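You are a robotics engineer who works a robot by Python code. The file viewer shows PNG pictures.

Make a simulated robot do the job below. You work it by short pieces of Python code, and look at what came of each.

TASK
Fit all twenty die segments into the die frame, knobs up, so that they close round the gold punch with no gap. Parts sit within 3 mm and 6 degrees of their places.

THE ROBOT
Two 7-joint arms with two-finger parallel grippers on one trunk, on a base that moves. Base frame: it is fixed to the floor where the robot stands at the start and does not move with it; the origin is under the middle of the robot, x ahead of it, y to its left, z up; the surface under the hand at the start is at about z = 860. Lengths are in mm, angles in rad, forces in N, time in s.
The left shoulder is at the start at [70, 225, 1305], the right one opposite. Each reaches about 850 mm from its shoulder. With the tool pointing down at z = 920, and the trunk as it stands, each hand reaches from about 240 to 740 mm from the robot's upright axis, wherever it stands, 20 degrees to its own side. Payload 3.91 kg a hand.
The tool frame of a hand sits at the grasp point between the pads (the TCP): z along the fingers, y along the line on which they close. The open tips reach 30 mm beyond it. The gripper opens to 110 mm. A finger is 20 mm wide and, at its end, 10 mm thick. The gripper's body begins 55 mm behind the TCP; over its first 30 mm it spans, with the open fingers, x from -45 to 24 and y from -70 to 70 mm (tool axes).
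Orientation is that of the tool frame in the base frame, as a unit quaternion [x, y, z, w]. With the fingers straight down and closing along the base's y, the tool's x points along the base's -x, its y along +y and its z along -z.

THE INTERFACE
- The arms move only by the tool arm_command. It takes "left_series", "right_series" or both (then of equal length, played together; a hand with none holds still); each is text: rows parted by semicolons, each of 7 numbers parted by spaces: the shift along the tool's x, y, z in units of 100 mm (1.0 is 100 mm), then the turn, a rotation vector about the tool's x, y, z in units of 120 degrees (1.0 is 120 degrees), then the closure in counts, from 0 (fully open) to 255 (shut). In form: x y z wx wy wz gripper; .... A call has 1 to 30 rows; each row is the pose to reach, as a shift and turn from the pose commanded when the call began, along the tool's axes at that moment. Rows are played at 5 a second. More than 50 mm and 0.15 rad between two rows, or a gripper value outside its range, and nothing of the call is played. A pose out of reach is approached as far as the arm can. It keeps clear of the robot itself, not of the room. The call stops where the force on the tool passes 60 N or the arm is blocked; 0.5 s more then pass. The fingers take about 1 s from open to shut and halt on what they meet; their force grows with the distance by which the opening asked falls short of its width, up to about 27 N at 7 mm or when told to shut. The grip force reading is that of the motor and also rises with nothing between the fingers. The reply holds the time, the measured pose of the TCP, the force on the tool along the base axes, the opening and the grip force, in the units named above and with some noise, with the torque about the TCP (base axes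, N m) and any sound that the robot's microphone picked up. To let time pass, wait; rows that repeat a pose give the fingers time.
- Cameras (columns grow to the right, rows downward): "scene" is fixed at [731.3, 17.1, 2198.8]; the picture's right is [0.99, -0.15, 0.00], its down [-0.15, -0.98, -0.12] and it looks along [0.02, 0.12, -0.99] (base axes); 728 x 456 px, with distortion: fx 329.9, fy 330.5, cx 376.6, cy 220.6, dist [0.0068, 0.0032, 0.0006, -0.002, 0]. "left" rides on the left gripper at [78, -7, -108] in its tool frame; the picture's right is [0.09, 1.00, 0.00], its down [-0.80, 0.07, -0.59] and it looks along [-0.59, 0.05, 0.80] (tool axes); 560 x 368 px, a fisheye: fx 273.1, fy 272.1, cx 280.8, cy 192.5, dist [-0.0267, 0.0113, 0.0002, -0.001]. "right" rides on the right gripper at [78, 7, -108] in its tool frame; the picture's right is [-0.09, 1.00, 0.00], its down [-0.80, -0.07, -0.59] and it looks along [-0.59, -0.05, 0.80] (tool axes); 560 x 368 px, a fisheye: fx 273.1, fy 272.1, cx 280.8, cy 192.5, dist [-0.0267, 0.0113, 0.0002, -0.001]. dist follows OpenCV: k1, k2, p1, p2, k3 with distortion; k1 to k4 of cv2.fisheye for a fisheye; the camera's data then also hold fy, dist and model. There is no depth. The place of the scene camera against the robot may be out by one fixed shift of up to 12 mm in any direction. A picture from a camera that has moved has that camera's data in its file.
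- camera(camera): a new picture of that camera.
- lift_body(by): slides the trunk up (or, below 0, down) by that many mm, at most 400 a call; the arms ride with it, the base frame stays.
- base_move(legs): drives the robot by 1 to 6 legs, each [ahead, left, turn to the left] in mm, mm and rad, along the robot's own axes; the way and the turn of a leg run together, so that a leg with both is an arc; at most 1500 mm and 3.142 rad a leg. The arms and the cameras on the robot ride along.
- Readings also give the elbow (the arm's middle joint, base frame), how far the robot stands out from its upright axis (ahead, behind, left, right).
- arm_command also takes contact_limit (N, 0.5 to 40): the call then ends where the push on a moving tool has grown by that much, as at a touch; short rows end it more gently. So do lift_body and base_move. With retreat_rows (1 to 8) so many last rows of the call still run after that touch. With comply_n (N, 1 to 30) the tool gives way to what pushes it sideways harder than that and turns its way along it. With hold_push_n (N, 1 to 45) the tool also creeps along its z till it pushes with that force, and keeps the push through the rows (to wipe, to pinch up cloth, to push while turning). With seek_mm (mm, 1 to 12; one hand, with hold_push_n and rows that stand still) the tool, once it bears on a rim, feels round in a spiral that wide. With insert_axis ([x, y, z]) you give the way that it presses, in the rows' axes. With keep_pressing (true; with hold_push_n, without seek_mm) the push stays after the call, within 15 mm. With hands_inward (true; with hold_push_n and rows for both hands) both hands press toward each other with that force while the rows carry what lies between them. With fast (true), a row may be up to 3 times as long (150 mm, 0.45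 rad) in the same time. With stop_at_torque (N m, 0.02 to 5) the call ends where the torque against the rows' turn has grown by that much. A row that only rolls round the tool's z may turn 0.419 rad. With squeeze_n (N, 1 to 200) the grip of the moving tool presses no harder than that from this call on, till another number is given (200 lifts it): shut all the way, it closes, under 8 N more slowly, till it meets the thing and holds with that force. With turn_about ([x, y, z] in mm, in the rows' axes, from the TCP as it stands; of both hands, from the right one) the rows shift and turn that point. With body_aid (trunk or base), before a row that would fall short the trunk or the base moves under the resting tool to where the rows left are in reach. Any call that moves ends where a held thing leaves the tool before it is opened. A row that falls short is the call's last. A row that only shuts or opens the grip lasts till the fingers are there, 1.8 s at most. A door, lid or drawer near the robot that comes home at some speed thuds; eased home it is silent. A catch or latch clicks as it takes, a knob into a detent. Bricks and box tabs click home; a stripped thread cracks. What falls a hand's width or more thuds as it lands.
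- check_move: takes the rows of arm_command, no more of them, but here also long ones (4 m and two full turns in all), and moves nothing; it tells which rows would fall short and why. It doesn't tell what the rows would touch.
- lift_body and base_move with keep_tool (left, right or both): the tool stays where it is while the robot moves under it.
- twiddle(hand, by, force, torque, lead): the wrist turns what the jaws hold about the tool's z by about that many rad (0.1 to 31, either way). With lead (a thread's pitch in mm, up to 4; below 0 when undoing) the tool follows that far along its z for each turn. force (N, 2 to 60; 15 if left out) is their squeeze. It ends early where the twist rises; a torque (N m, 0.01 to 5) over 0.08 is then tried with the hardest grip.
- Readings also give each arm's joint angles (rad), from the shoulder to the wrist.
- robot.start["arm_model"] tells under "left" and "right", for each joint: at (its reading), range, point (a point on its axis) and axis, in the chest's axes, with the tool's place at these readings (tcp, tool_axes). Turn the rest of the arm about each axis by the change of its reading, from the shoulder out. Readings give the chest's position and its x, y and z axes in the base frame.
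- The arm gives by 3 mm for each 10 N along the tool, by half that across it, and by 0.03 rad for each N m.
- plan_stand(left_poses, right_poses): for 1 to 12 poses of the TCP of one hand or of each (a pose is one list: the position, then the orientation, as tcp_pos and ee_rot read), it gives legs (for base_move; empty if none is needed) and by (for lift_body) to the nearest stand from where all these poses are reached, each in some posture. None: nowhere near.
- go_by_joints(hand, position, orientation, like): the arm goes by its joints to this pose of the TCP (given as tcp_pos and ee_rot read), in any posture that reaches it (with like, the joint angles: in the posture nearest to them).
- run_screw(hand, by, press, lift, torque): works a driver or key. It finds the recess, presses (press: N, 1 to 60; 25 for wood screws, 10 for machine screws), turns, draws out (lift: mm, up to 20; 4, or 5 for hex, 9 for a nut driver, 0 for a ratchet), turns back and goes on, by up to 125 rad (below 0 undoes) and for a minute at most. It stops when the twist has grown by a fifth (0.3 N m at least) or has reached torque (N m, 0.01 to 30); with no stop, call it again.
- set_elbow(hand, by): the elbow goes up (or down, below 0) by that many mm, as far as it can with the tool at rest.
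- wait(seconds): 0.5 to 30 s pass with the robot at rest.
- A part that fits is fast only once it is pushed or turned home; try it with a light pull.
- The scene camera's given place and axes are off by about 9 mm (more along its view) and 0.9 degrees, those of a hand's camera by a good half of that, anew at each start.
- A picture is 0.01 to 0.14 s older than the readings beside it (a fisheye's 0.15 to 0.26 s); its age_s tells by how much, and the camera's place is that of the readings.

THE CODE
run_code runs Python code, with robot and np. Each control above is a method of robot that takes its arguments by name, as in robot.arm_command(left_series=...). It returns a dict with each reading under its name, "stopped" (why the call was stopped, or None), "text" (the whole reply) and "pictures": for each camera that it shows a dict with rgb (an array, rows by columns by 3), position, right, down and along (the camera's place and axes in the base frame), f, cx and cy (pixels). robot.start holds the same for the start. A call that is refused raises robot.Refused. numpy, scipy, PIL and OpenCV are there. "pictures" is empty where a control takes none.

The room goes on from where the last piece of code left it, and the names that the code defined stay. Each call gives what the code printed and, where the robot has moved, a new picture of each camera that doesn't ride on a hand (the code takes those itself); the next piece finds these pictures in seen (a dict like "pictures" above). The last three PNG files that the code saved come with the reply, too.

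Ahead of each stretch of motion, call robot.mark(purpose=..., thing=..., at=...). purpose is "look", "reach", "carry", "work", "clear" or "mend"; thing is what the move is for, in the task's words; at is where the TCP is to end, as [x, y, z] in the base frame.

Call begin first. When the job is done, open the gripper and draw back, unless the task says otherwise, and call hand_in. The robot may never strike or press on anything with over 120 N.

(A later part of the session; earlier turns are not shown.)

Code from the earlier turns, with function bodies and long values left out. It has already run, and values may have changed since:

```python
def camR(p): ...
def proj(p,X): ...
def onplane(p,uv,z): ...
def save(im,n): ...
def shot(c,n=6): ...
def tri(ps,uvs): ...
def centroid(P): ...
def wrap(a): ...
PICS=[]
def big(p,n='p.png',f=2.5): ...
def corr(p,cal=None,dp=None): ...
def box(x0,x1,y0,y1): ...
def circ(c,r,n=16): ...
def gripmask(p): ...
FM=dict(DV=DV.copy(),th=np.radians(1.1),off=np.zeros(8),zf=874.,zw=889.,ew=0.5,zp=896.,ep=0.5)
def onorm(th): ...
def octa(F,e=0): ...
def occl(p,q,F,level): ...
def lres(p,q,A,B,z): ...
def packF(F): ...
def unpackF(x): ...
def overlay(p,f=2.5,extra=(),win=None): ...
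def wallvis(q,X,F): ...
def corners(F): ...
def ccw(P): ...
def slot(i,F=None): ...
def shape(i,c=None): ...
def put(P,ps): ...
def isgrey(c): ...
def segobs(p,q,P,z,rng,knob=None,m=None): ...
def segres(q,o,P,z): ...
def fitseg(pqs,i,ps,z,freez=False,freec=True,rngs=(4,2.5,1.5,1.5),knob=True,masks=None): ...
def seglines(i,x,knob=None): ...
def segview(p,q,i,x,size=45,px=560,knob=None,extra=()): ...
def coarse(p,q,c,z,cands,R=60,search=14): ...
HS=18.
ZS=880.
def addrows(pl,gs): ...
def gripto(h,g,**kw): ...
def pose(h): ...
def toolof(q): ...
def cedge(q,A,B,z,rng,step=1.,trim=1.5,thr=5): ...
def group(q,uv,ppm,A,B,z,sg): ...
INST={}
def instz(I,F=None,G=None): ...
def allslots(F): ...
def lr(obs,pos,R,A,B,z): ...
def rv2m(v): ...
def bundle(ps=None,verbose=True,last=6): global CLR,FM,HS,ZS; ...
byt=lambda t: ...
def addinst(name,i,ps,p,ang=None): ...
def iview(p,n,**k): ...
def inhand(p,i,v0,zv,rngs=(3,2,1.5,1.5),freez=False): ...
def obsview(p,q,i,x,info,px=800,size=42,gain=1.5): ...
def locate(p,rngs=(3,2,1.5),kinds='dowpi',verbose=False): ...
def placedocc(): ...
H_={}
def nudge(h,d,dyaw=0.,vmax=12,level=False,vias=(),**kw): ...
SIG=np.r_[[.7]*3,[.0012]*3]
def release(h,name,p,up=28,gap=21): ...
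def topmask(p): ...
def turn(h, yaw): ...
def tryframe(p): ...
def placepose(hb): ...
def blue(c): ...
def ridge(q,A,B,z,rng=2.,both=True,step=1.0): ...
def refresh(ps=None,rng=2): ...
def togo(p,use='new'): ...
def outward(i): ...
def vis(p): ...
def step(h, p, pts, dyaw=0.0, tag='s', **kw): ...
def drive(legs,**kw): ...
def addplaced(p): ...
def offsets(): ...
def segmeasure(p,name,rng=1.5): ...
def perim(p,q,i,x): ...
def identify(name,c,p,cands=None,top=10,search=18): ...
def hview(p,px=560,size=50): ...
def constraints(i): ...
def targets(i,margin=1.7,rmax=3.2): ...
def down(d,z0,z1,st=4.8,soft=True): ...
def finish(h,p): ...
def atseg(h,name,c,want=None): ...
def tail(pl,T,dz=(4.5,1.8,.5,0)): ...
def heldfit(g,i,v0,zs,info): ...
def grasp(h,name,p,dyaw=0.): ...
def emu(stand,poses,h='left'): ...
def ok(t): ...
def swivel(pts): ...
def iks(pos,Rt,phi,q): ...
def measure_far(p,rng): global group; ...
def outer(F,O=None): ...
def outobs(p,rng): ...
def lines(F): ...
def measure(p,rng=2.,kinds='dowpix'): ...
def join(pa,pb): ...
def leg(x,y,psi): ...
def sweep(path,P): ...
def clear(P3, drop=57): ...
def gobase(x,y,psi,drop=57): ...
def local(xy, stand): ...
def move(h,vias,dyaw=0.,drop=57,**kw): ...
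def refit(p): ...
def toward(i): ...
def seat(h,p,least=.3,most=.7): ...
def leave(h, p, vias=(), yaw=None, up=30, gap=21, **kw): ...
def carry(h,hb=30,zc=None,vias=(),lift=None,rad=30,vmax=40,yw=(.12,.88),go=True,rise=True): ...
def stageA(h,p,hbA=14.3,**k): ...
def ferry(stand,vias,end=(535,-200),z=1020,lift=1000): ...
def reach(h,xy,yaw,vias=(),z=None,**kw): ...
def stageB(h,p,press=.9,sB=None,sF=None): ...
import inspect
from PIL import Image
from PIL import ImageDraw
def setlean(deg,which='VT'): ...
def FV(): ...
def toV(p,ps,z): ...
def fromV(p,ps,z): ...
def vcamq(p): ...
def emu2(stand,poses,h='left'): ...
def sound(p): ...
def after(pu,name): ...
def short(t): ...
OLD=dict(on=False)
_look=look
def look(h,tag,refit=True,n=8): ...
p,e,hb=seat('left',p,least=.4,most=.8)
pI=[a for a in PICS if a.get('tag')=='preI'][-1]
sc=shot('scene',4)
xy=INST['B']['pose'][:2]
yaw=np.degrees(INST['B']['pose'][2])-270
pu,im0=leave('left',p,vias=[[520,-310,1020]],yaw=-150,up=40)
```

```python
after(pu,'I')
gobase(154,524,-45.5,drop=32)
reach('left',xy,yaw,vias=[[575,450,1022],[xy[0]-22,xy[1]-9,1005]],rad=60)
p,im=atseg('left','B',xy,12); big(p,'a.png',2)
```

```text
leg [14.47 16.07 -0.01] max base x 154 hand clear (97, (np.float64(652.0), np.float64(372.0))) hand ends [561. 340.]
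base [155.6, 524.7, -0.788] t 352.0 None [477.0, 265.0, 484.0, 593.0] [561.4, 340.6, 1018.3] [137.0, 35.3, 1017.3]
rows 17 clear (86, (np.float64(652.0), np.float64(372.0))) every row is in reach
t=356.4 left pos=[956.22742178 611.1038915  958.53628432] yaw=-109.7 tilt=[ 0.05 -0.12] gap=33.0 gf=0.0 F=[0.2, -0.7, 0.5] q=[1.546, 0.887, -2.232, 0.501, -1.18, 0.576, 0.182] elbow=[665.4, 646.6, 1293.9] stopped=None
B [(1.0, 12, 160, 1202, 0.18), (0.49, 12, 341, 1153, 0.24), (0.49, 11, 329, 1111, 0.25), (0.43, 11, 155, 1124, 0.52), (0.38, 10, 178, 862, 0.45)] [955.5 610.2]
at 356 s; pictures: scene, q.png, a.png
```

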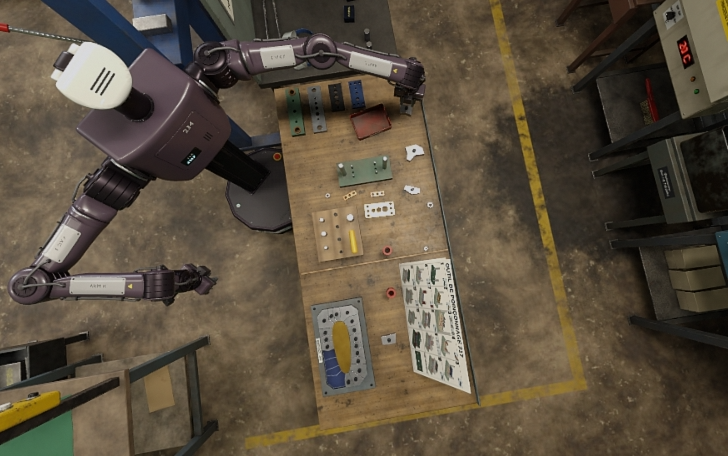

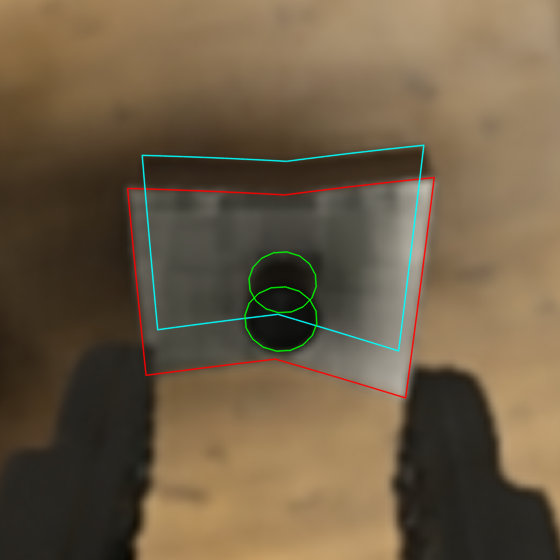

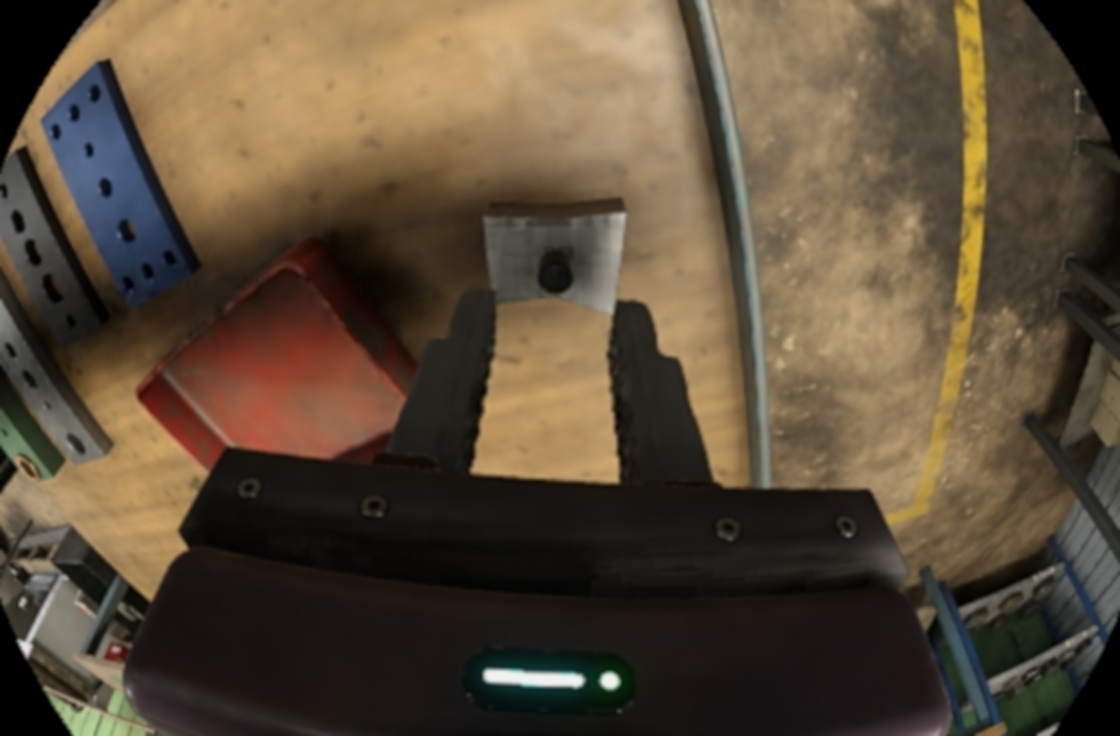

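```python
bundle(verbose=False); offsets()
g=grasp('left','B',p); save(hview(g),'a.png')
assert g['fi_']['inl']>.8 and g['fi_']['n']>35
ferry((128,-110,-45),[[580,470,1020]],end=(520,-300),z=1020,lift=995)
p,e,hb=carry('left',rise=False,zc=1000,yw=(0,.85))
save(hview(p),'b.png')
assert sound(p) and np.linalg.norm(e[:2])<6
p,e,hb=seat('left',p,least=.4,most=.8)
save(hview(p),'h.png')
```

```text
{0: (-0.1, -0.7, 0.1), 19: (-0.2, -0.3, 0.5), 18: (0.8, -0.4, 0.5), 15: (0.1, -0.6, 0.7), 14: (0.7, -0.4, 0.1), 1: (-0.4, -0.1, 0.4), 17: (0.5, -0.0, -0.4), 16: (0.2, -0.1, 0.0), 13: (-0.8, -0.1, -0.6), 2: (-0.4, -0.9, 0.3), 3: (-0.2, 0.6, -0.1), 4: (-0.5, 0.1, -0.1), 5: (-0.4, 0.7, -0.4), 6: (-0.2, 0.9, 0.9), 7: (0.1, 0.7, -0.5), 8: (0.9, -0.1, 0.3)}
t=358.5 left pos=[954.61638961 610.77565194 914.20241472] yaw=-109.8 tilt=[-0.08  0.02] gap=12.3 gf=27.1 F=[0.6, 1.2, 0.2] q=[1.426, 0.826, -2.278, 0.415, -1.056, 0.672, 0.255] elbow=[663.4, 630.8, 1263.0] stopped=None
held slot 12 None z: [-36.04 -36.2  -36.74 -35.91] -> -36.19 v [-0.98 -0.42] -89.96 before [-0.32  0.88] -89.75 82 0.91
rows 25 clear (93, (np.float64(652.0), np.float64(372.0)))
t=364.7 left pos=[ 546.00248818  332.93679475 1017.19528592] yaw=90.0 tilt=[-0.14 -0.09] gap=12.3 gf=27.1 F=[-0.3, 0.4, -3.8] q=[1.899, 0.663, -2.049, 2.04, -1.211, 0.106, -1.021] elbow=[654.7, 584.0, 1381.3] stopped=None
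leg [ 429.89 -467.76    0.  ] max base x 156 hand clear (113, (np.float64(652.0), np.float64(372.0))) hand ends [ 519. -301.]
base [118.3, -99.5, -0.789] t 368.4 None [496.0, 265.0, 472.0, 593.0] [507.0, -288.8, 1018.2] [95.0, -584.1, 1019.4]
rows 6 clear (309, (np.float64(752.0), np.float64(-125.0))) every row is in reach
t=369.6 left pos=[ 501.24055539 -325.54527867  957.5354908 ] yaw=90.1 tilt=[0.22 0.19] gap=12.3 gf=27.3 F=[-0.1, -0.7, -2.5] q=[1.745, 0.513, -2.082, 1.862, -1.122, 0.023, -1.033] elbow=[610.0, -88.7, 1346.9] stopped=None
hovB {'n': 35, 'mad': 0.28, 'dp': array([-0.69,  0.92,  0.51]), 'dr': array([0.04, 0.01, 0.05])} | inhand change [0.32 0.27] 0.18 71 0.83 | to go [0.18 0.85] -0.15 bottom over floor 31.51 tilt [0.21 0.24]
slot 12 A [-1.2 -1.3] margin 1.73 sB 0.15 sF -0.25 t [ 0.11 -0.99] [('n', 0.72), ('n', 0.52)]
to go [0.32 0.7 ] -0.24 hb 31.51
   lead [-0.1  -0.52]
aB {'n': 37, 'mad': 0.27, 'dp': array([-0.38,  0.41,  0.7 ]), 'dr': array([ 0.03, -0.01,  0.01])} | inhand change [0.28 0.21] 0.07 77 0.9 | to go [0.71 2.41] -0.11 bottom over floor 13.78 tilt [0.21 0.22]
   asked [ -0.98  -1.13 -17.21] -0.24 got [ -0.53  -1.56 -17.73] -0.04 F [-0.2, 0.4, -3.9] T [-0.03, 0.02, 0.03] t 371.3 
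to go [0.92 2.13] -0.17 hb 13.78
slot 12 A [-1.2 -1.3] margin 1.73 sB 0.15 sF -0.25 t [ 0.11 -0.99] [('n', 0.72), ('n', 0.52)]
slot 12 A [-1.2 -1.3] margin 1.73 sB 0.15 sF -0.25 t [ 0.11 -0.99] [('n', 0.72), ('n', 0.52)]
to go [0.81 2.27] -0.14 hb 13.78
bB {'n': 39, 'mad': 0.34, 'dp': array([ 1.53,  0.09, -0.56]), 'dr': array([-0.  , -0.03, -0.03])} | inhand change [0.17 0.25] -0.04 75 0.99 | to go [-0.38 -0.3 ] -0.07 bottom over floor -0.77 tilt [0.14 0.15]
   asked [  1.64   2.76 -15.98] 0.0 got [  1.09   2.71 -14.55] -0.03 F [-0.6, -0.6, 1.4] T [0.07, 0.09, -0.02] t 373.2 
to go [-0.13 -0.47] -0.03 hb -0.77
at 373 s; pictures: scene, a.png, b.png, h.png
```

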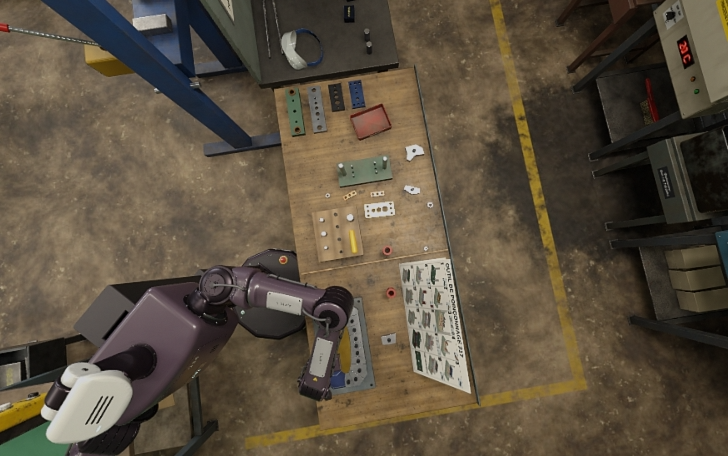

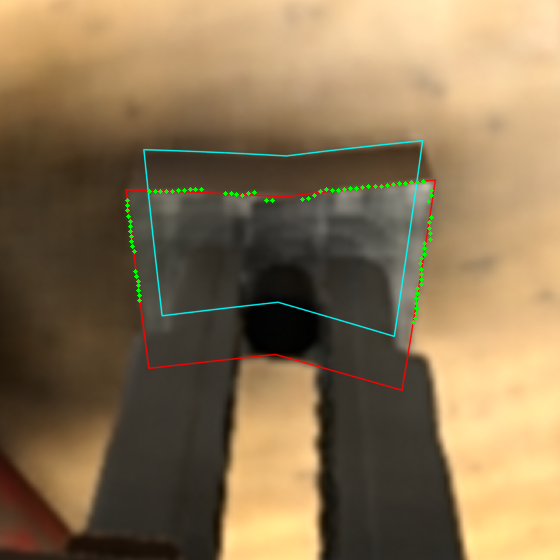

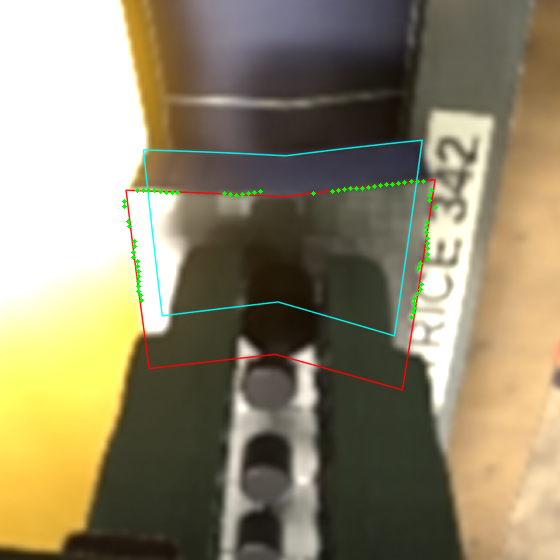

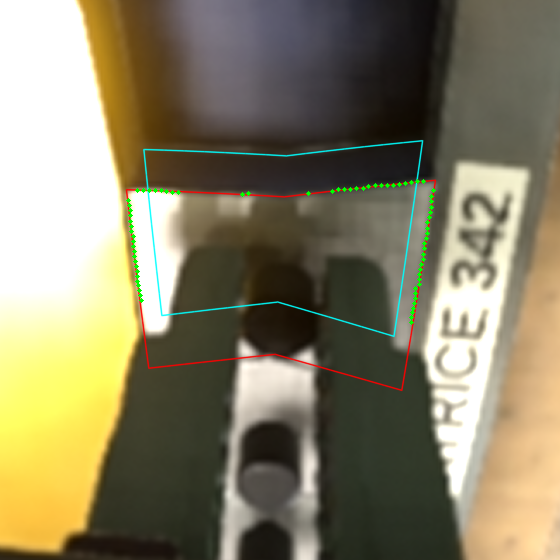

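```python
xy=INST['R']['pose'][:2]; yaw=np.degrees(INST['R']['pose'][2])-84
pu,im0=leave('left',p,up=42)
save(im0,'b.png')
reach('left',xy,yaw,vias=[[560,-318,982],[xy[0]-15,xy[1],982]],rad=35)
p,im=atseg('left','R',xy,11); big(p,'a.png',2)
```

```text
released B {'n': 29, 'mad': 0.26, 'dp': array([-1.78,  0.45, -0.65]), 'dr': array([0.05, 0.04, 0.09])} held at [0.26 0.38] now [ 0.51 -0.18] 0.06 93 1.0 gap 21.3 None
rows 11 clear (117, 'poster') every row is in reach
t=378.7 left pos=[ 736.08862902 -306.1342683   958.02241706] yaw=88.1 tilt=[-0.27  0.15] gap=33.4 gf=0.0 F=[0.6, -0.5, -0.7] q=[1.716, 0.602, -2.185, 1.187, -1.11, 0.305, -1.765] elbow=[618.7, -62.0, 1337.5] stopped=None
R [(1.01, 11, 171, 1808, 0.15), (0.47, 10, 328, 1302, 0.24), (0.43, 11, 351, 1692, 0.36), (0.42, 10, 2, 1312, 0.25), (0.31, 9, 182, 1224, 0.14)] [ 737.1 -304.9]
at 379 s; pictures: scene, b.png, q.png, a.png
```

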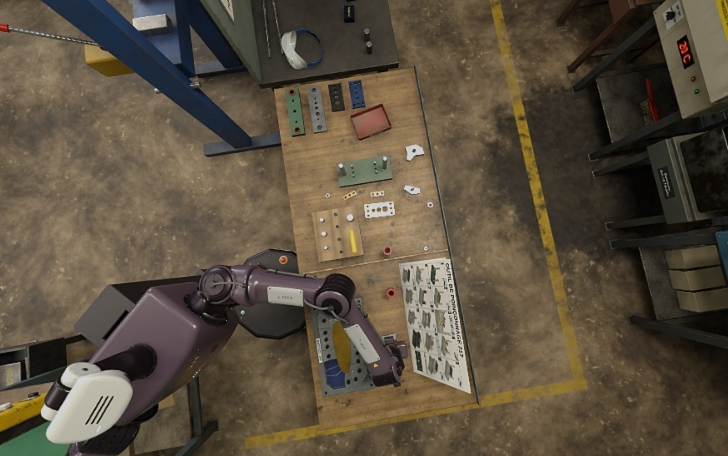

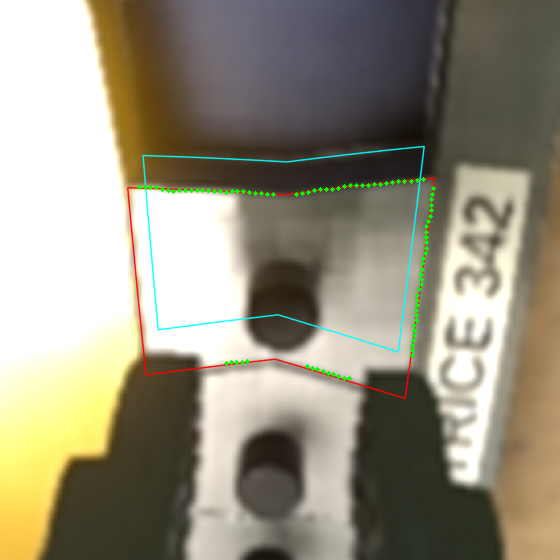

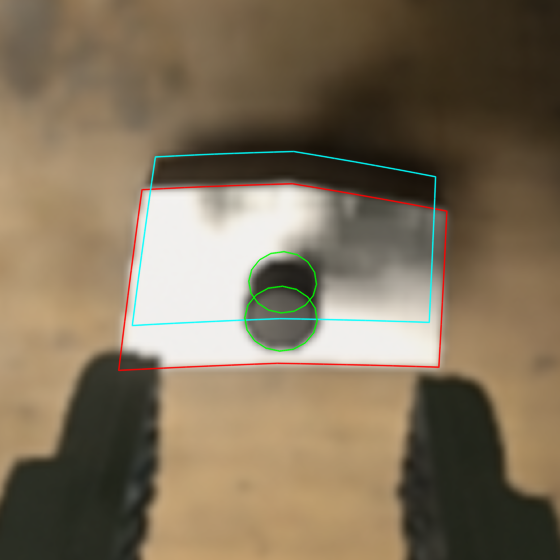

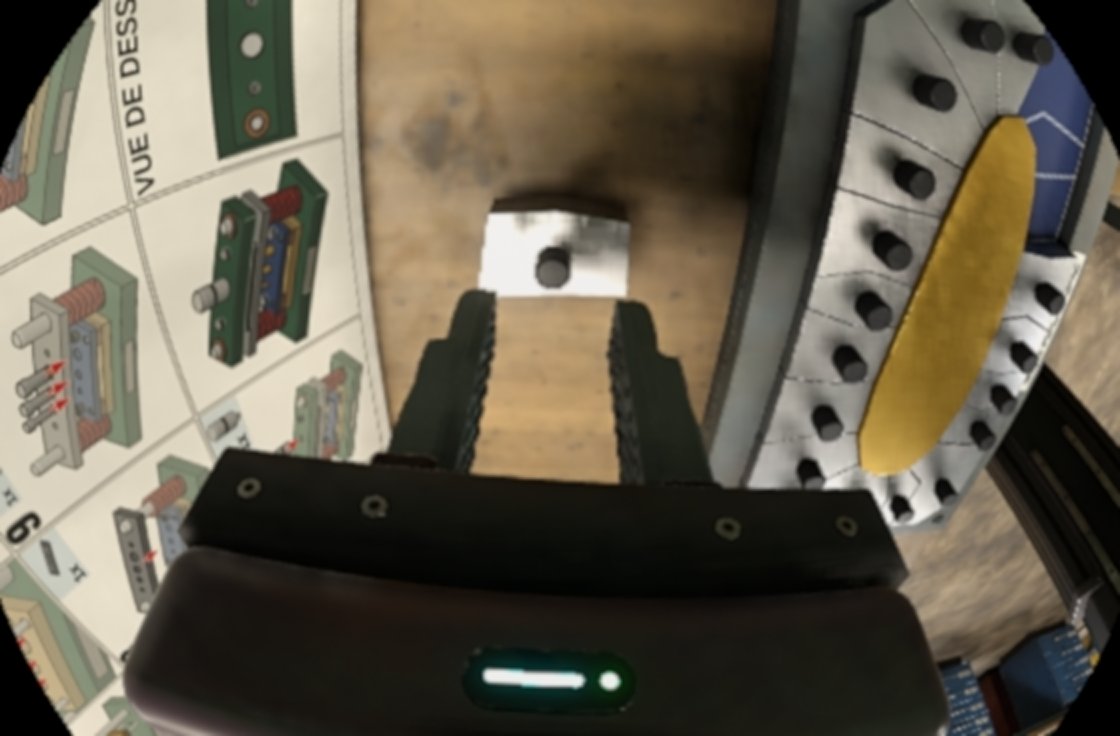

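```python
after(pu,'B'); bundle(verbose=False); offsets()
g=grasp('left','R',p); save(hview(g),'a.png')
assert g['fi_']['inl']>.8 and g['fi_']['n']>35
p,e,hb=carry('left',lift=992,zc=992,rad=30,yw=(.14,.9))
save(hview(p),'b.png'); o=overlay(p,2.5); print(type(o)); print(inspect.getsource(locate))
save(o,'c.png') if o is not None else None
```

```text
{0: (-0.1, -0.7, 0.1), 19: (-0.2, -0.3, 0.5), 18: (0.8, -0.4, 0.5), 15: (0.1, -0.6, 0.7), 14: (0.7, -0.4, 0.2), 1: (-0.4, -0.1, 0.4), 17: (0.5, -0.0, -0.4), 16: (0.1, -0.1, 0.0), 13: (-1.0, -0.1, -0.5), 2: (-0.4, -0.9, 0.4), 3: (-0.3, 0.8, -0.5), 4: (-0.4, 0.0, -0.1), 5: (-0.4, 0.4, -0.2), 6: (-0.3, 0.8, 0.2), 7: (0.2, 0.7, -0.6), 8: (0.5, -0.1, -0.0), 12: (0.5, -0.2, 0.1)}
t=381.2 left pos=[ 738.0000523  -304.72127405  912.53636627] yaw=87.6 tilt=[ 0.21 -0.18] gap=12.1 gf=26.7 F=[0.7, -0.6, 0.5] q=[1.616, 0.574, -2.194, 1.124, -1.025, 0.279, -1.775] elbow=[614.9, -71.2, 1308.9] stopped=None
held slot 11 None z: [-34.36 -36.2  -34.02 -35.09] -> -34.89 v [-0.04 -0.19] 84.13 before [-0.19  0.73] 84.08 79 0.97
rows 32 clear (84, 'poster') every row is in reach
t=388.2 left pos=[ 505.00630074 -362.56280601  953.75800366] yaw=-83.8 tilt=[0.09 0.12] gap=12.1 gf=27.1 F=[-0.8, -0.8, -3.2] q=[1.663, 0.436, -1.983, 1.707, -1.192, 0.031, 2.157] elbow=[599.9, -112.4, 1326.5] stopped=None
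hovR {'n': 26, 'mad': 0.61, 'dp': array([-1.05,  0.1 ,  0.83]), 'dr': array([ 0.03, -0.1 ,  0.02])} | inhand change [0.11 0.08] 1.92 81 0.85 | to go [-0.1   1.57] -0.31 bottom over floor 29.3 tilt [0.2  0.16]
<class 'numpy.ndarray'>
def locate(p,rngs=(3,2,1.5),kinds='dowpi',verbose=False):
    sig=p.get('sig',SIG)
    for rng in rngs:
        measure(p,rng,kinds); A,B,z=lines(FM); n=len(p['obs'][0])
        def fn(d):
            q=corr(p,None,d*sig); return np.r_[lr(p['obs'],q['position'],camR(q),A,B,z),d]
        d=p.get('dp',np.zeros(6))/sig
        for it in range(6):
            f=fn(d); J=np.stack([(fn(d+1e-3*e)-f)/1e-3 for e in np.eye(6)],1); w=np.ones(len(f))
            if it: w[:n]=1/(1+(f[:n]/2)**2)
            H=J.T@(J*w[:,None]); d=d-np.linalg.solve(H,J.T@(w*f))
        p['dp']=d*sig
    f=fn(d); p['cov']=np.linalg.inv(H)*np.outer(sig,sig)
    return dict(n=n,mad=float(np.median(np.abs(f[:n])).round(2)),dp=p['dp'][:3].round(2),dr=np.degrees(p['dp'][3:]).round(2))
at 388 s; pictures: scene, a.png, b.png, c.png
```

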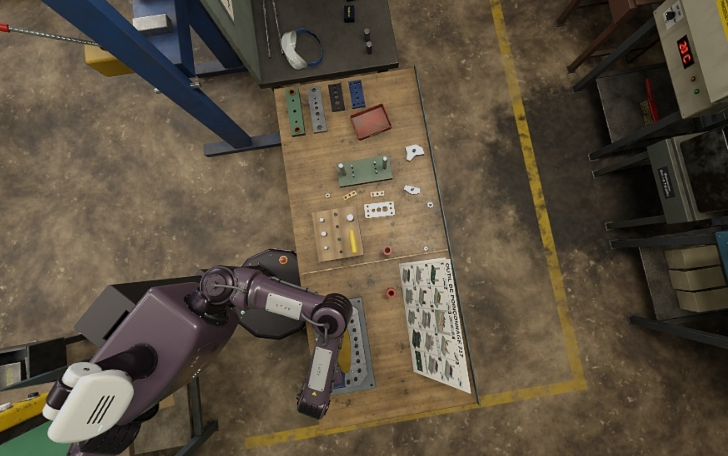

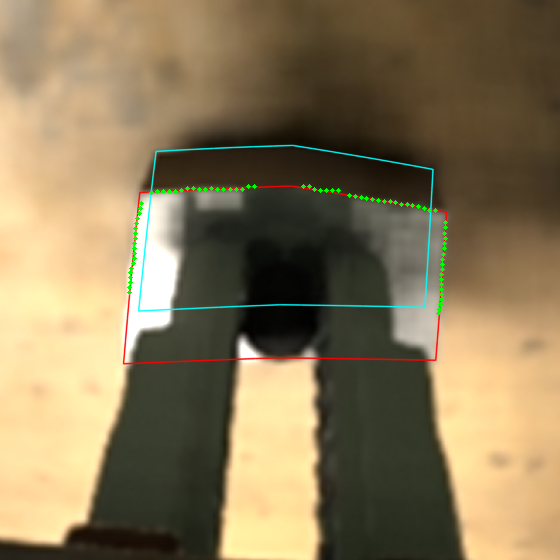

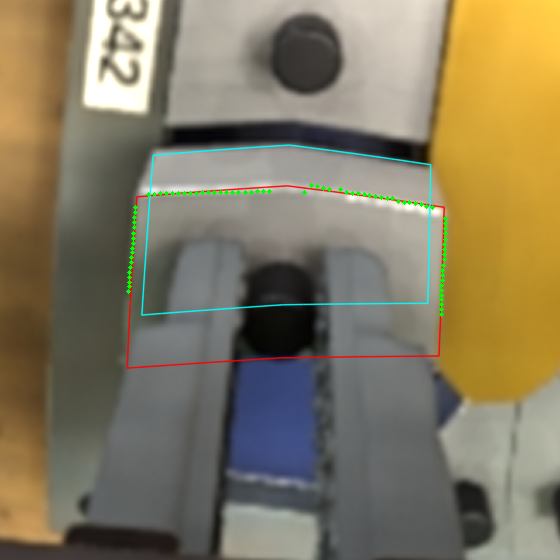

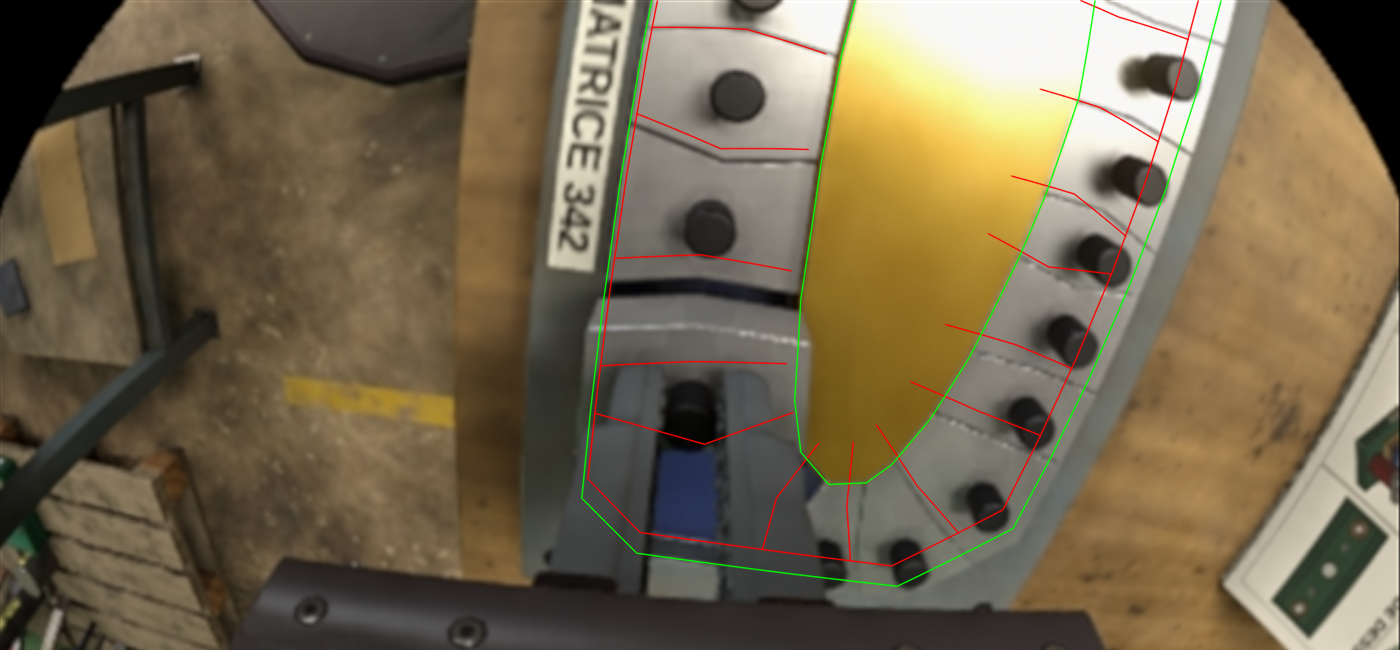

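```python
print(SIG, np.sqrt(np.diag(p['cov'])))
```

```text
[0.7    0.7    0.7    0.0012 0.0012 0.0012] [0.19902187 0.36263733 0.22012478 0.00102327 0.00098462 0.00096268]
at 388 s; pictures: none, as the robot has not moved
```

```python
def locate2(p,sseg=.4,verbose=True,near=None):
    q=corr(p); z=FM['zf']+HS; m=topmask(p); S=[]
    for n,I in INST.items():
        if I['where']=='frame' and not I.get('old'):
            v=(np.r_[I['pose'][:2],z]-q['position'])
            if np.linalg.norm(v)<250 and v@q['along']>.6*np.linalg.norm(v):
                o=segobs(p,q,put(shape(I['slot']),I['pose']),z,1.5,I['pose'][:2],m)
                if len(o)>=12: S.append((n,I,o))
    sig=np.r_[1.2,1.2,1.2,.0015,.0015,.0015]; A,B,zz=lines(FM); n0=len(p['obs'][0]); ss=np.array([sseg,sseg,.007])
    def fn(d):
        q=corr(p,None,d[:6]*sig); r=[lr(p['obs'],q['position'],camR(q),A,B,zz)]
        for k,(n,I,o) in enumerate(S): r.append(segres(q,o,put(shape(I['slot']),I['pose']+d[6+3*k:9+3*k]*ss),z)*o[:,3]/1.6)
        return np.r_[np.concatenate(r),d]
    d=np.r_[p['dp']/sig,np.zeros(3*len(S))]; nd=len(d)
    for it in range(7):
        f=fn(d); J=np.stack([(fn(d+1e-3*e)-f)/1e-3 for e in np.eye(nd)],1); w=np.ones(len(f))
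        w[:n0]=1/(1+(f[:n0]/2)**2); w[n0:-nd]=1/(1+(f[n0:-nd]/.5)**2)
        H=J.T@(J*w[:,None]); d=d-np.linalg.solve(H,J.T@(w*f))
    old=p['dp'].copy(); p['dp']=d[:6]*sig
    if verbose: print('   loc2',(p['dp'][:3]-old[:3]).round(2),np.degrees(p['dp'][3:]-old[3:]).round(2),'sd',(np.sqrt(np.diag(np.linalg.inv(H)))[:3]*sig[:3]).round(2),[(INST[n]['slot'],len(o),tuple((d[6+3*k:8+3*k]*sseg).round(1).tolist())) for k,(n,I,o) in enumerate(S)])
    return S
p['xfit']=p['x_'].copy(); p['x_'][:3]=H_['v']; togo(p)
dp0=p['dp'].copy(); S=locate2(p); togo(p); S=locate2(p); togo(p)
q=corr(p); im=Image.fromarray(np.clip(p['rgb'],0,255).astype(np.uint8)).resize((560*4,368*4),Image.BICUBIC); d=ImageDraw.Draw(im)
for n,I,o in S:
    P=put(shape(I['slot']),I['pose']); P3=np.c_[P,np.full(len(P),FM['zf']+HS)]
    for a,b in zip(P3,np.roll(P3,-1,0)): d.line([tuple(u*4+1.5) for u in proj(q,np.linspace(a,b,6))],fill='red')
    for u in o[:,1:3]: d.ellipse([*(u*4+.5),*(u*4+2.5)],fill='lime')
im.crop((800,0,2100,1000)).save('c.png')
```

```text
to go [-0.1   1.57] -0.31 hb 29.3
   loc2 [-0.18  0.03 -0.  ] [ 0.01 -0.06  0.01] sd [0.23 0.28 0.2 ] [(14, 36, (-0.1, 0.1)), (1, 100, (-0.1, 0.2)), (13, 79, (0.1, 0.1)), (2, 106, (-0.2, -0.1)), (3, 60, (-0.1, 0.1)), (4, 107, (-0.2, -0.0)), (5, 102, (-0.2, -0.0)), (6, 129, (-0.2, -0.1)), (7, 87, (0.2, -0.1)), (8, 27, (-0.2, -0.0)), (12, 129, (-0.1, -0.4))]
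to go [-0.08  1.51] -0.32 hb 29.3
   loc2 [0.03 0.04 0.02] [-0.    0.01  0.  ] sd [0.23 0.28 0.2 ] [(14, 39, (-0.1, 0.1)), (1, 101, (-0.1, 0.2)), (13, 80, (0.1, 0.1)), (2, 104, (-0.2, -0.1)), (3, 61, (-0.1, 0.1)), (4, 108, (-0.2, 0.0)), (5, 98, (-0.2, 0.0)), (6, 124, (-0.2, -0.1)), (7, 79, (0.1, -0.2)), (8, 26, (-0.2, -0.0)), (12, 129, (-0.1, -0.4))]
to go [-0.09  1.47] -0.32 hb 29.32
at 388 s; pictures: c.png
```

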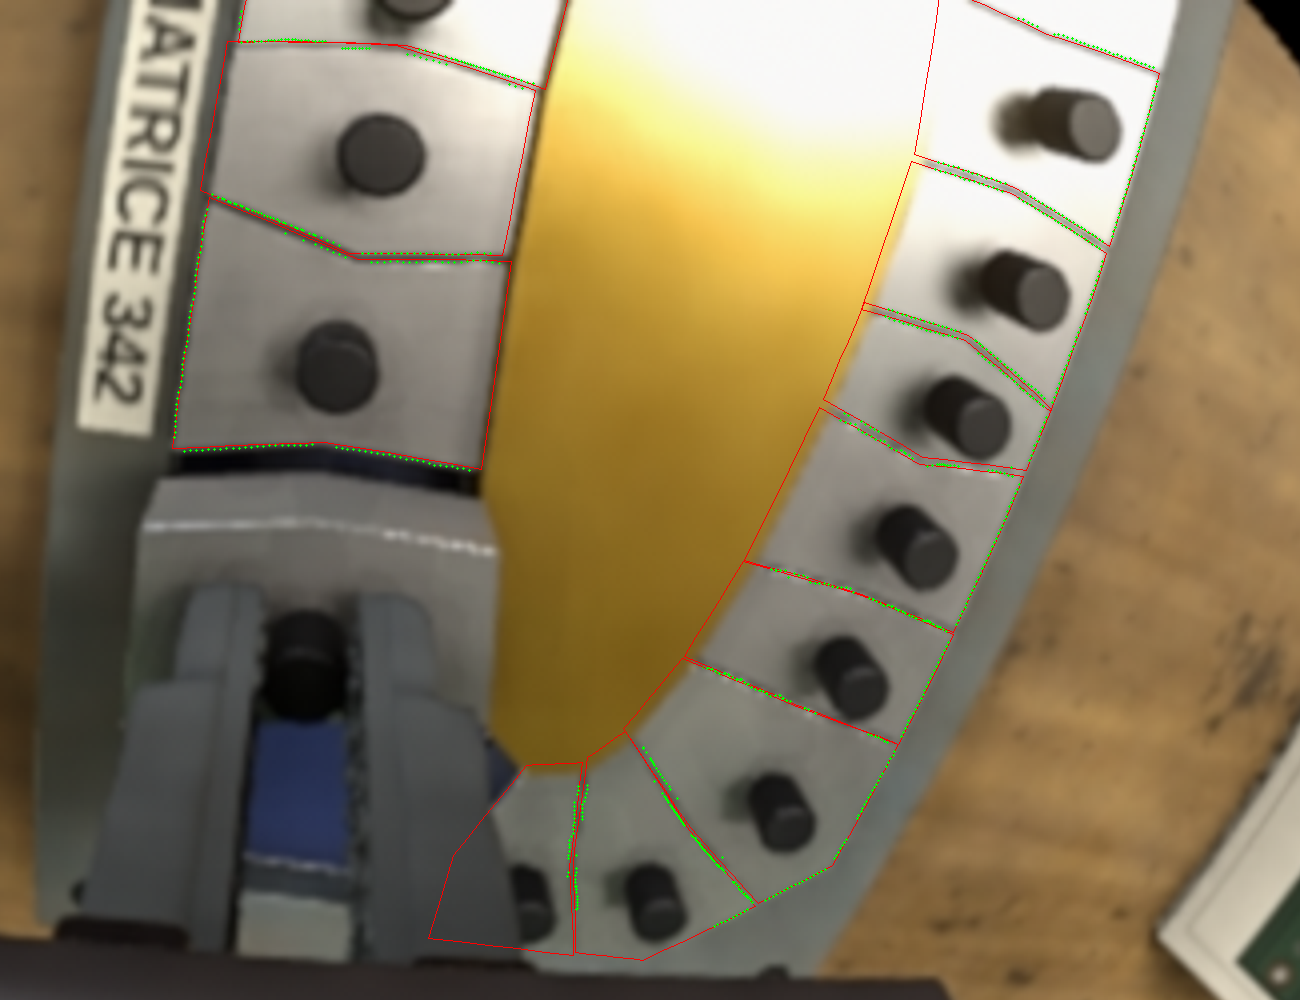

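```python
def look(h,tag,refit=True,n=8):
    p,e,hb=_look(h,tag,refit,n); p['xfit']=p['x_'].copy()
    if OLD['on']: p['x_'][:3]=H_['v']
    locate2(p,verbose=False); w,z=vis(p); e=np.r_[centroid(slot(H_['slot']))-w[:2],wrap(-w[2])]
    return p,e,z-HS-FM['zf']
OLD['on']=True
INST['fB']['pose'][:2]+=[-.05,-.25]
p,e,hb=seat('left',p,least=.4,most=.8)
save(hview(p),'h.png'); big(p,'a.png',2)
```

```text
slot 11 A [-1.  -1.7] margin 1.7 sB 0.25 sF -0.15 t [ 0.2  -0.98] [('n', 0.42), ('n', 0.26)]
to go [-0.09  1.47] -0.32 hb 29.32
   lead [-0.88 -0.21]
aR {'n': 26, 'mad': 0.31, 'dp': array([-0.66,  0.25,  0.7 ]), 'dr': array([ 0.03, -0.07,  0.03])} | inhand change [-0.07 -0.03] 1.68 83 0.89 | to go [2.01 1.09] -0.19 bottom over floor 14.12 tilt [0.26 0.06]
   asked [ -1.96  -0.44 -15.02] -0.32 got [ -2.08   0.38 -15.2 ] -0.11 F [-1.2, -0.3, -3.2] T [-0.02, -0.02, -0.01] t 389.5 
to go [2.   1.09] -0.22 hb 14.12
slot 11 A [-1.  -1.7] margin 1.7 sB 0.25 sF -0.15 t [ 0.2  -0.98] [('n', 0.42), ('n', 0.26)]
slot 11 A [-1.  -1.7] margin 1.7 sB 0.25 sF -0.15 t [ 0.2  -0.98] [('n', 0.42), ('n', 0.26)]
to go [2.   1.09] -0.22 hb 14.12
bR {'n': 26, 'mad': 0.28, 'dp': array([-0.89,  0.49, -0.34]), 'dr': array([ 0.04, -0.05,  0.02])} | inhand change [-0.22 -0.2 ] -0.47 83 0.98 | to go [-0.18  0.5 ] 0.26 bottom over floor -2.04 tilt [0.19 0.13]
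   asked [  2.77   1.66 -16.32] -0.22 got [  2.19   0.57 -16.23] -0.46 F [2.2, 0.2, 1.2] T [0.08, 0.07, 0.0] t 391.3 
to go [-0.2   0.53] 0.24 hb -2.11
at 391 s; pictures: scene, h.png, a.png
```

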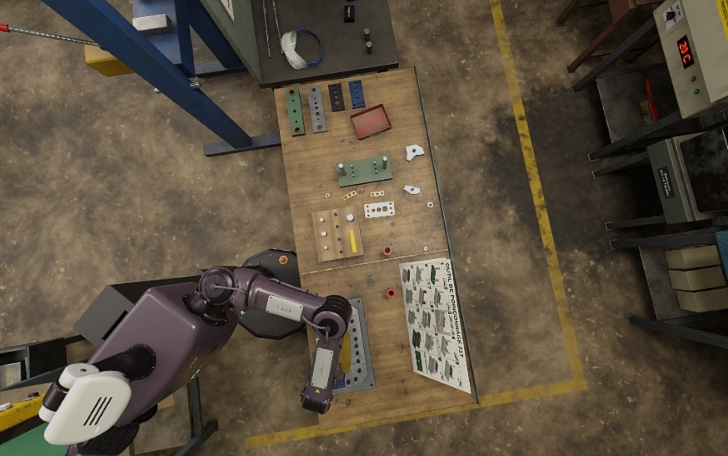

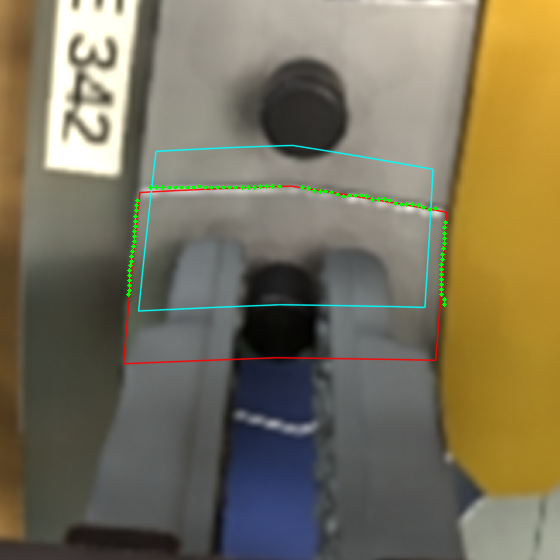

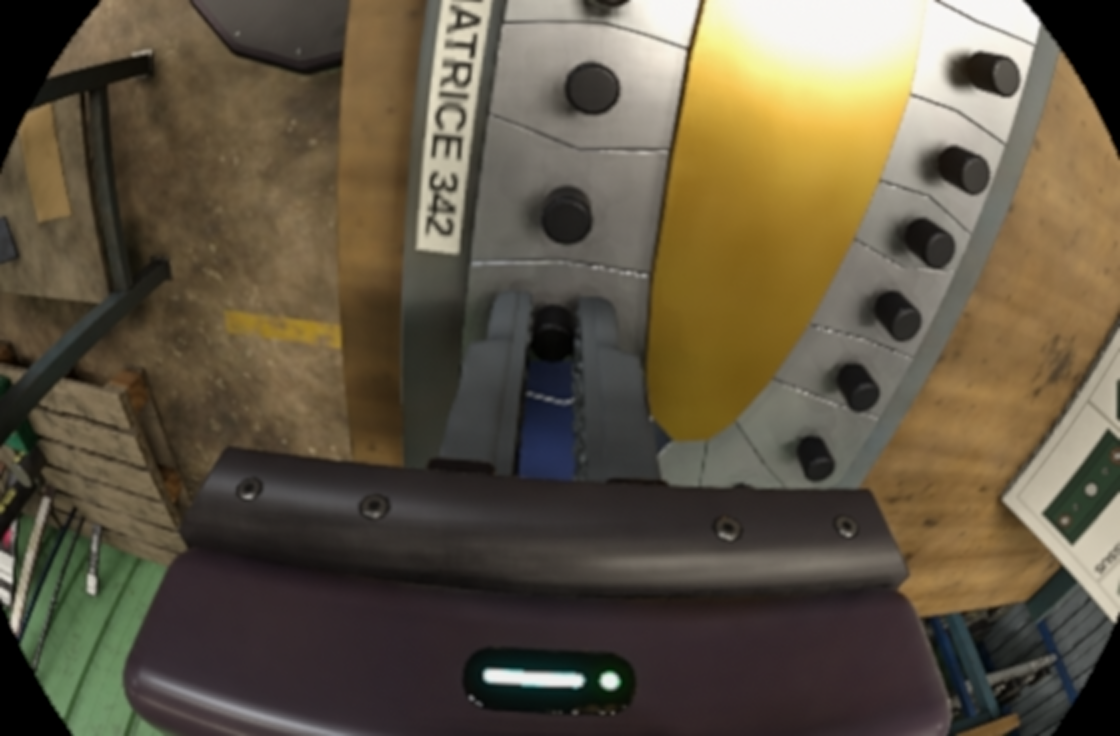

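```python
OLD['on']=False
H_['zv']+=1.6; x,fi=inhand(p,11,H_['v']+[-.7,0,0],H_['zv'],(1.5,1.5)); print(x,fi['inl'],fi['n']); H_['v']=x[:3].copy(); p['x_']=x; p['fi_']=fi; togo(p)
xy=INST['K']['pose'][:2]; yaw=np.degrees(INST['K']['pose'][2])-75
for st in[(148,195,-44),(135,185,-45),(135,205,-43)]: print(short(emu(st+(0,),[(590,-70,1010,-85),(740,-25,1010,-90),(*xy,1000,yaw-360),(*xy,958,yaw-360),(*xy,914,yaw-360)])))
pu,im0=leave('left',p,vias=[[560,-365,1005]],yaw=-88,up=40)
save(im0,'b.png')
robot.mark(purpose='reach',thing='die segment',at=[float(xy[0]),float(xy[1]),float(ZS+36)])
gobase(148,195,-44,drop=32)
reach('left',xy,yaw,vias=[[735,-50,1010],[xy[0]-10,xy[1]-16,1000]],rad=70)
p,im=atseg('left','K',xy,10); big(p,'a.png',2)
```

```text
[ -0.93696761  -0.25745861   1.45885035 -33.29124316   0.3531933 ] 0.9859154929577465 71
to go [-0.03 -0.36] 0.79 hb -0.51
ok
ok
ok
released R {'n': 47, 'mad': 0.25, 'dp': array([-0.06,  0.42, -0.5 ]), 'dr': array([ 0.01,  0.08, -0.05])} held at [0.03 0.36] now [ 0.42 -0.15] -0.39 127 1.0 gap 21.5 None
leg [-185.86  230.61    0.02] max base x 148 hand clear (119, (np.float64(660.0), np.float64(38.0))) hand ends [594. -60.]
base [146.4, 196.4, -0.773] t 397.2 None [555.0, 265.0, 428.0, 594.0] [594.1, -59.1, 1005.7] [135.0, -292.3, 1018.5]
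rows 16 clear (92, (np.float64(660.0), np.float64(38.0))) every row is in reach
t=401.5 left pos=[925.49126558 264.18583682 957.82815776] yaw=-109.6 tilt=[-0.13 -0.36] gap=33.4 gf=0.1 F=[0.3, 0.2, -0.7] q=[1.59, 0.944, -2.166, 0.714, -1.169, 0.44, 0.284] elbow=[652.4, 343.2, 1308.8] stopped=None
K [(0.96, 10, 325, 854, 0.15), (0.43, 10, 163, 733, 0.21), (0.18, 9, 188, 309, 0.11), (0.13, 9, 313, -39, 0.54)] [924.3 263.3]
at 402 s; pictures: scene, b.png, q.png, a.png
```

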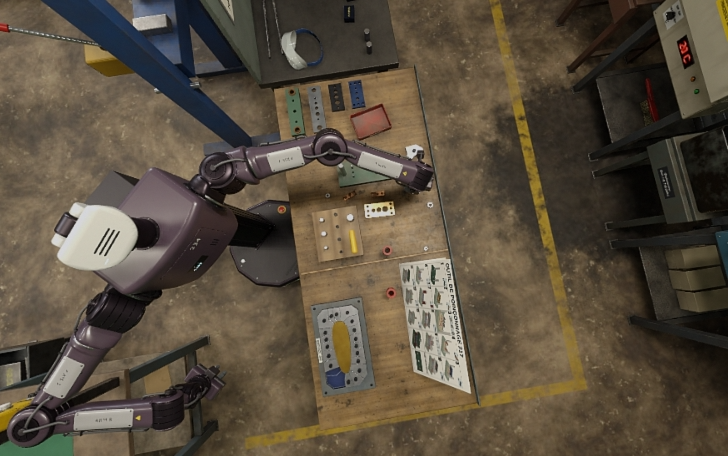

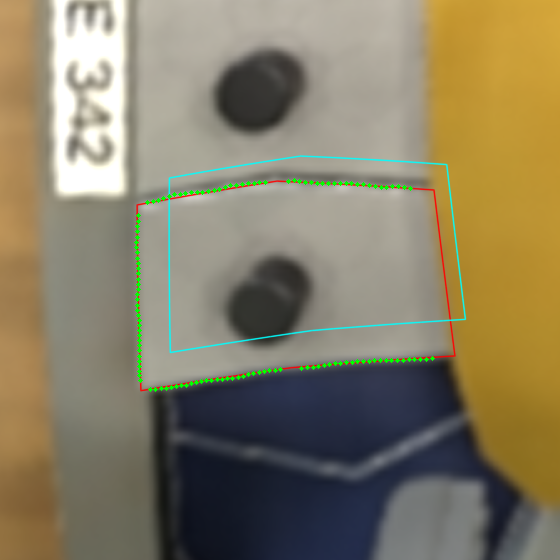

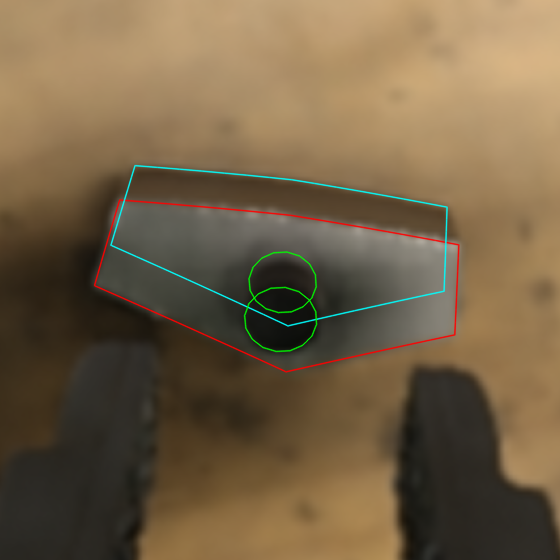

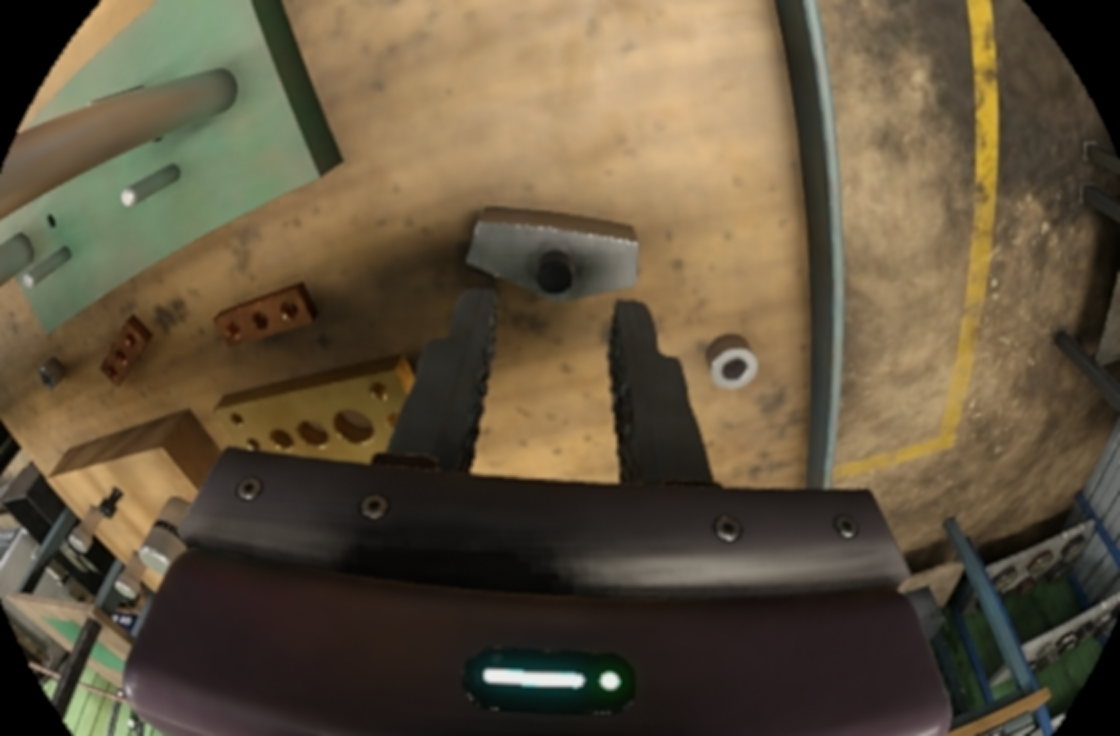

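```python
locate2(pu); after(pu,'R'); bundle(verbose=False); offsets()
g=grasp('left','K',p); save(hview(g),'a.png')
assert g['fi_']['inl']>.8 and g['fi_']['n']>35
ferry((122,-115,-45),[[745,-62,1020]],end=(545,-380),z=1015,lift=995)
p,e,hb=carry('left',rise=False,zc=995,yw=(0,.85))
save(hview(p),'b.png'); big(p,'c.png',2); togo(p)
```

```text
loc2 [-0.06 -0.03 -0.13] [-0.01 -0.02 -0.04] sd [0.35 0.31 0.21] [(14, 46, (-0.0, -0.4)), (1, 52, (0.1, 0.3)), (13, 102, (-0.3, -0.3)), (2, 110, (-0.0, 0.1)), (3, 85, (-0.1, 0.2)), (4, 116, (-0.1, 0.1)), (5, 108, (-0.1, 0.1)), (12, 89, (0.1, 0.1)), (11, 129, (0.3, -0.4))]
{0: (-0.1, -0.7, 0.1), 19: (-0.2, -0.3, 0.5), 18: (0.8, -0.4, 0.5), 15: (0.1, -0.7, 0.7), 14: (0.7, -0.5, 0.2), 1: (-0.4, -0.1, 0.4), 17: (0.5, -0.0, -0.4), 16: (0.2, -0.1, 0.0), 13: (-1.2, -0.4, -0.4), 2: (-0.4, -0.9, 0.4), 3: (-0.3, 1.0, -0.7), 4: (-0.5, 0.0, -0.1), 5: (-0.4, 0.4, -0.3), 6: (-0.4, 0.8, -0.1), 7: (0.2, 0.7, -0.6), 8: (0.5, -0.2, -0.0), 12: (0.5, -0.2, 0.1), 11: (0.5, -0.1, -0.5)}
t=403.4 left pos=[923.1711654  263.76930629 913.98075115] yaw=-109.5 tilt=[-0.15  0.28] gap=12.4 gf=27.3 F=[0.2, 0.5, 0.8] q=[1.463, 0.894, -2.149, 0.637, -1.082, 0.468, 0.311] elbow=[651.3, 332.1, 1284.9] stopped=None
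held slot 10 None z: [-35.77 -36.2  -36.58 -35.43] -> -35.94 v [-1.4  -0.52] 75.62 before [-0.79  0.56] 74.84 88 1.0
rows 16 clear (92, 'poster')
t=407.7 left pos=[ 571.43444475  -63.18823334 1014.34446225] yaw=-75.2 tilt=[0.49 0.07] gap=12.3 gf=26.8 F=[0.2, -0.3, -3.4] q=[1.806, 0.468, -1.997, 1.7, -1.232, 0.159, 2.244] elbow=[630.4, 207.6, 1372.2] stopped=None
leg [ 201.47 -238.7    -0.01] max base x 146 hand clear (134, (np.float64(660.0), np.float64(38.0))) hand ends [ 544. -380.]
base [125.7, -111.0, -0.781] t 410.4 None [534.0, 265.0, 417.0, 595.0] [546.8, -373.7, 1015.7] [108.4, -598.7, 1017.8]
rows 6 clear (325, 'poster') every row is in reach
t=411.7 left pos=[ 509.71567324 -391.57350293  955.95144181] yaw=-75.3 tilt=[ 0.04 -0.1 ] gap=12.3 gf=27.2 F=[0.2, 0.5, -3.1] q=[1.669, 0.356, -2.007, 1.628, -1.162, 0.063, 2.3] elbow=[600.1, -138.1, 1336.9] stopped=None
hovK {'n': 30, 'mad': 0.87, 'dp': array([-0.23, -0.01,  2.54]), 'dr': array([ 0.02, -0.14,  0.04])} | inhand change [-0.21  0.22] -0.45 87 0.93 | to go [0.21 0.13] -0.35 bottom over floor 32.19 tilt [ 0.18 -0.09]
to go [ 0.09 -0.31] 0.07 hb 32.45
at 412 s; pictures: scene, a.png, b.png, c.png
```

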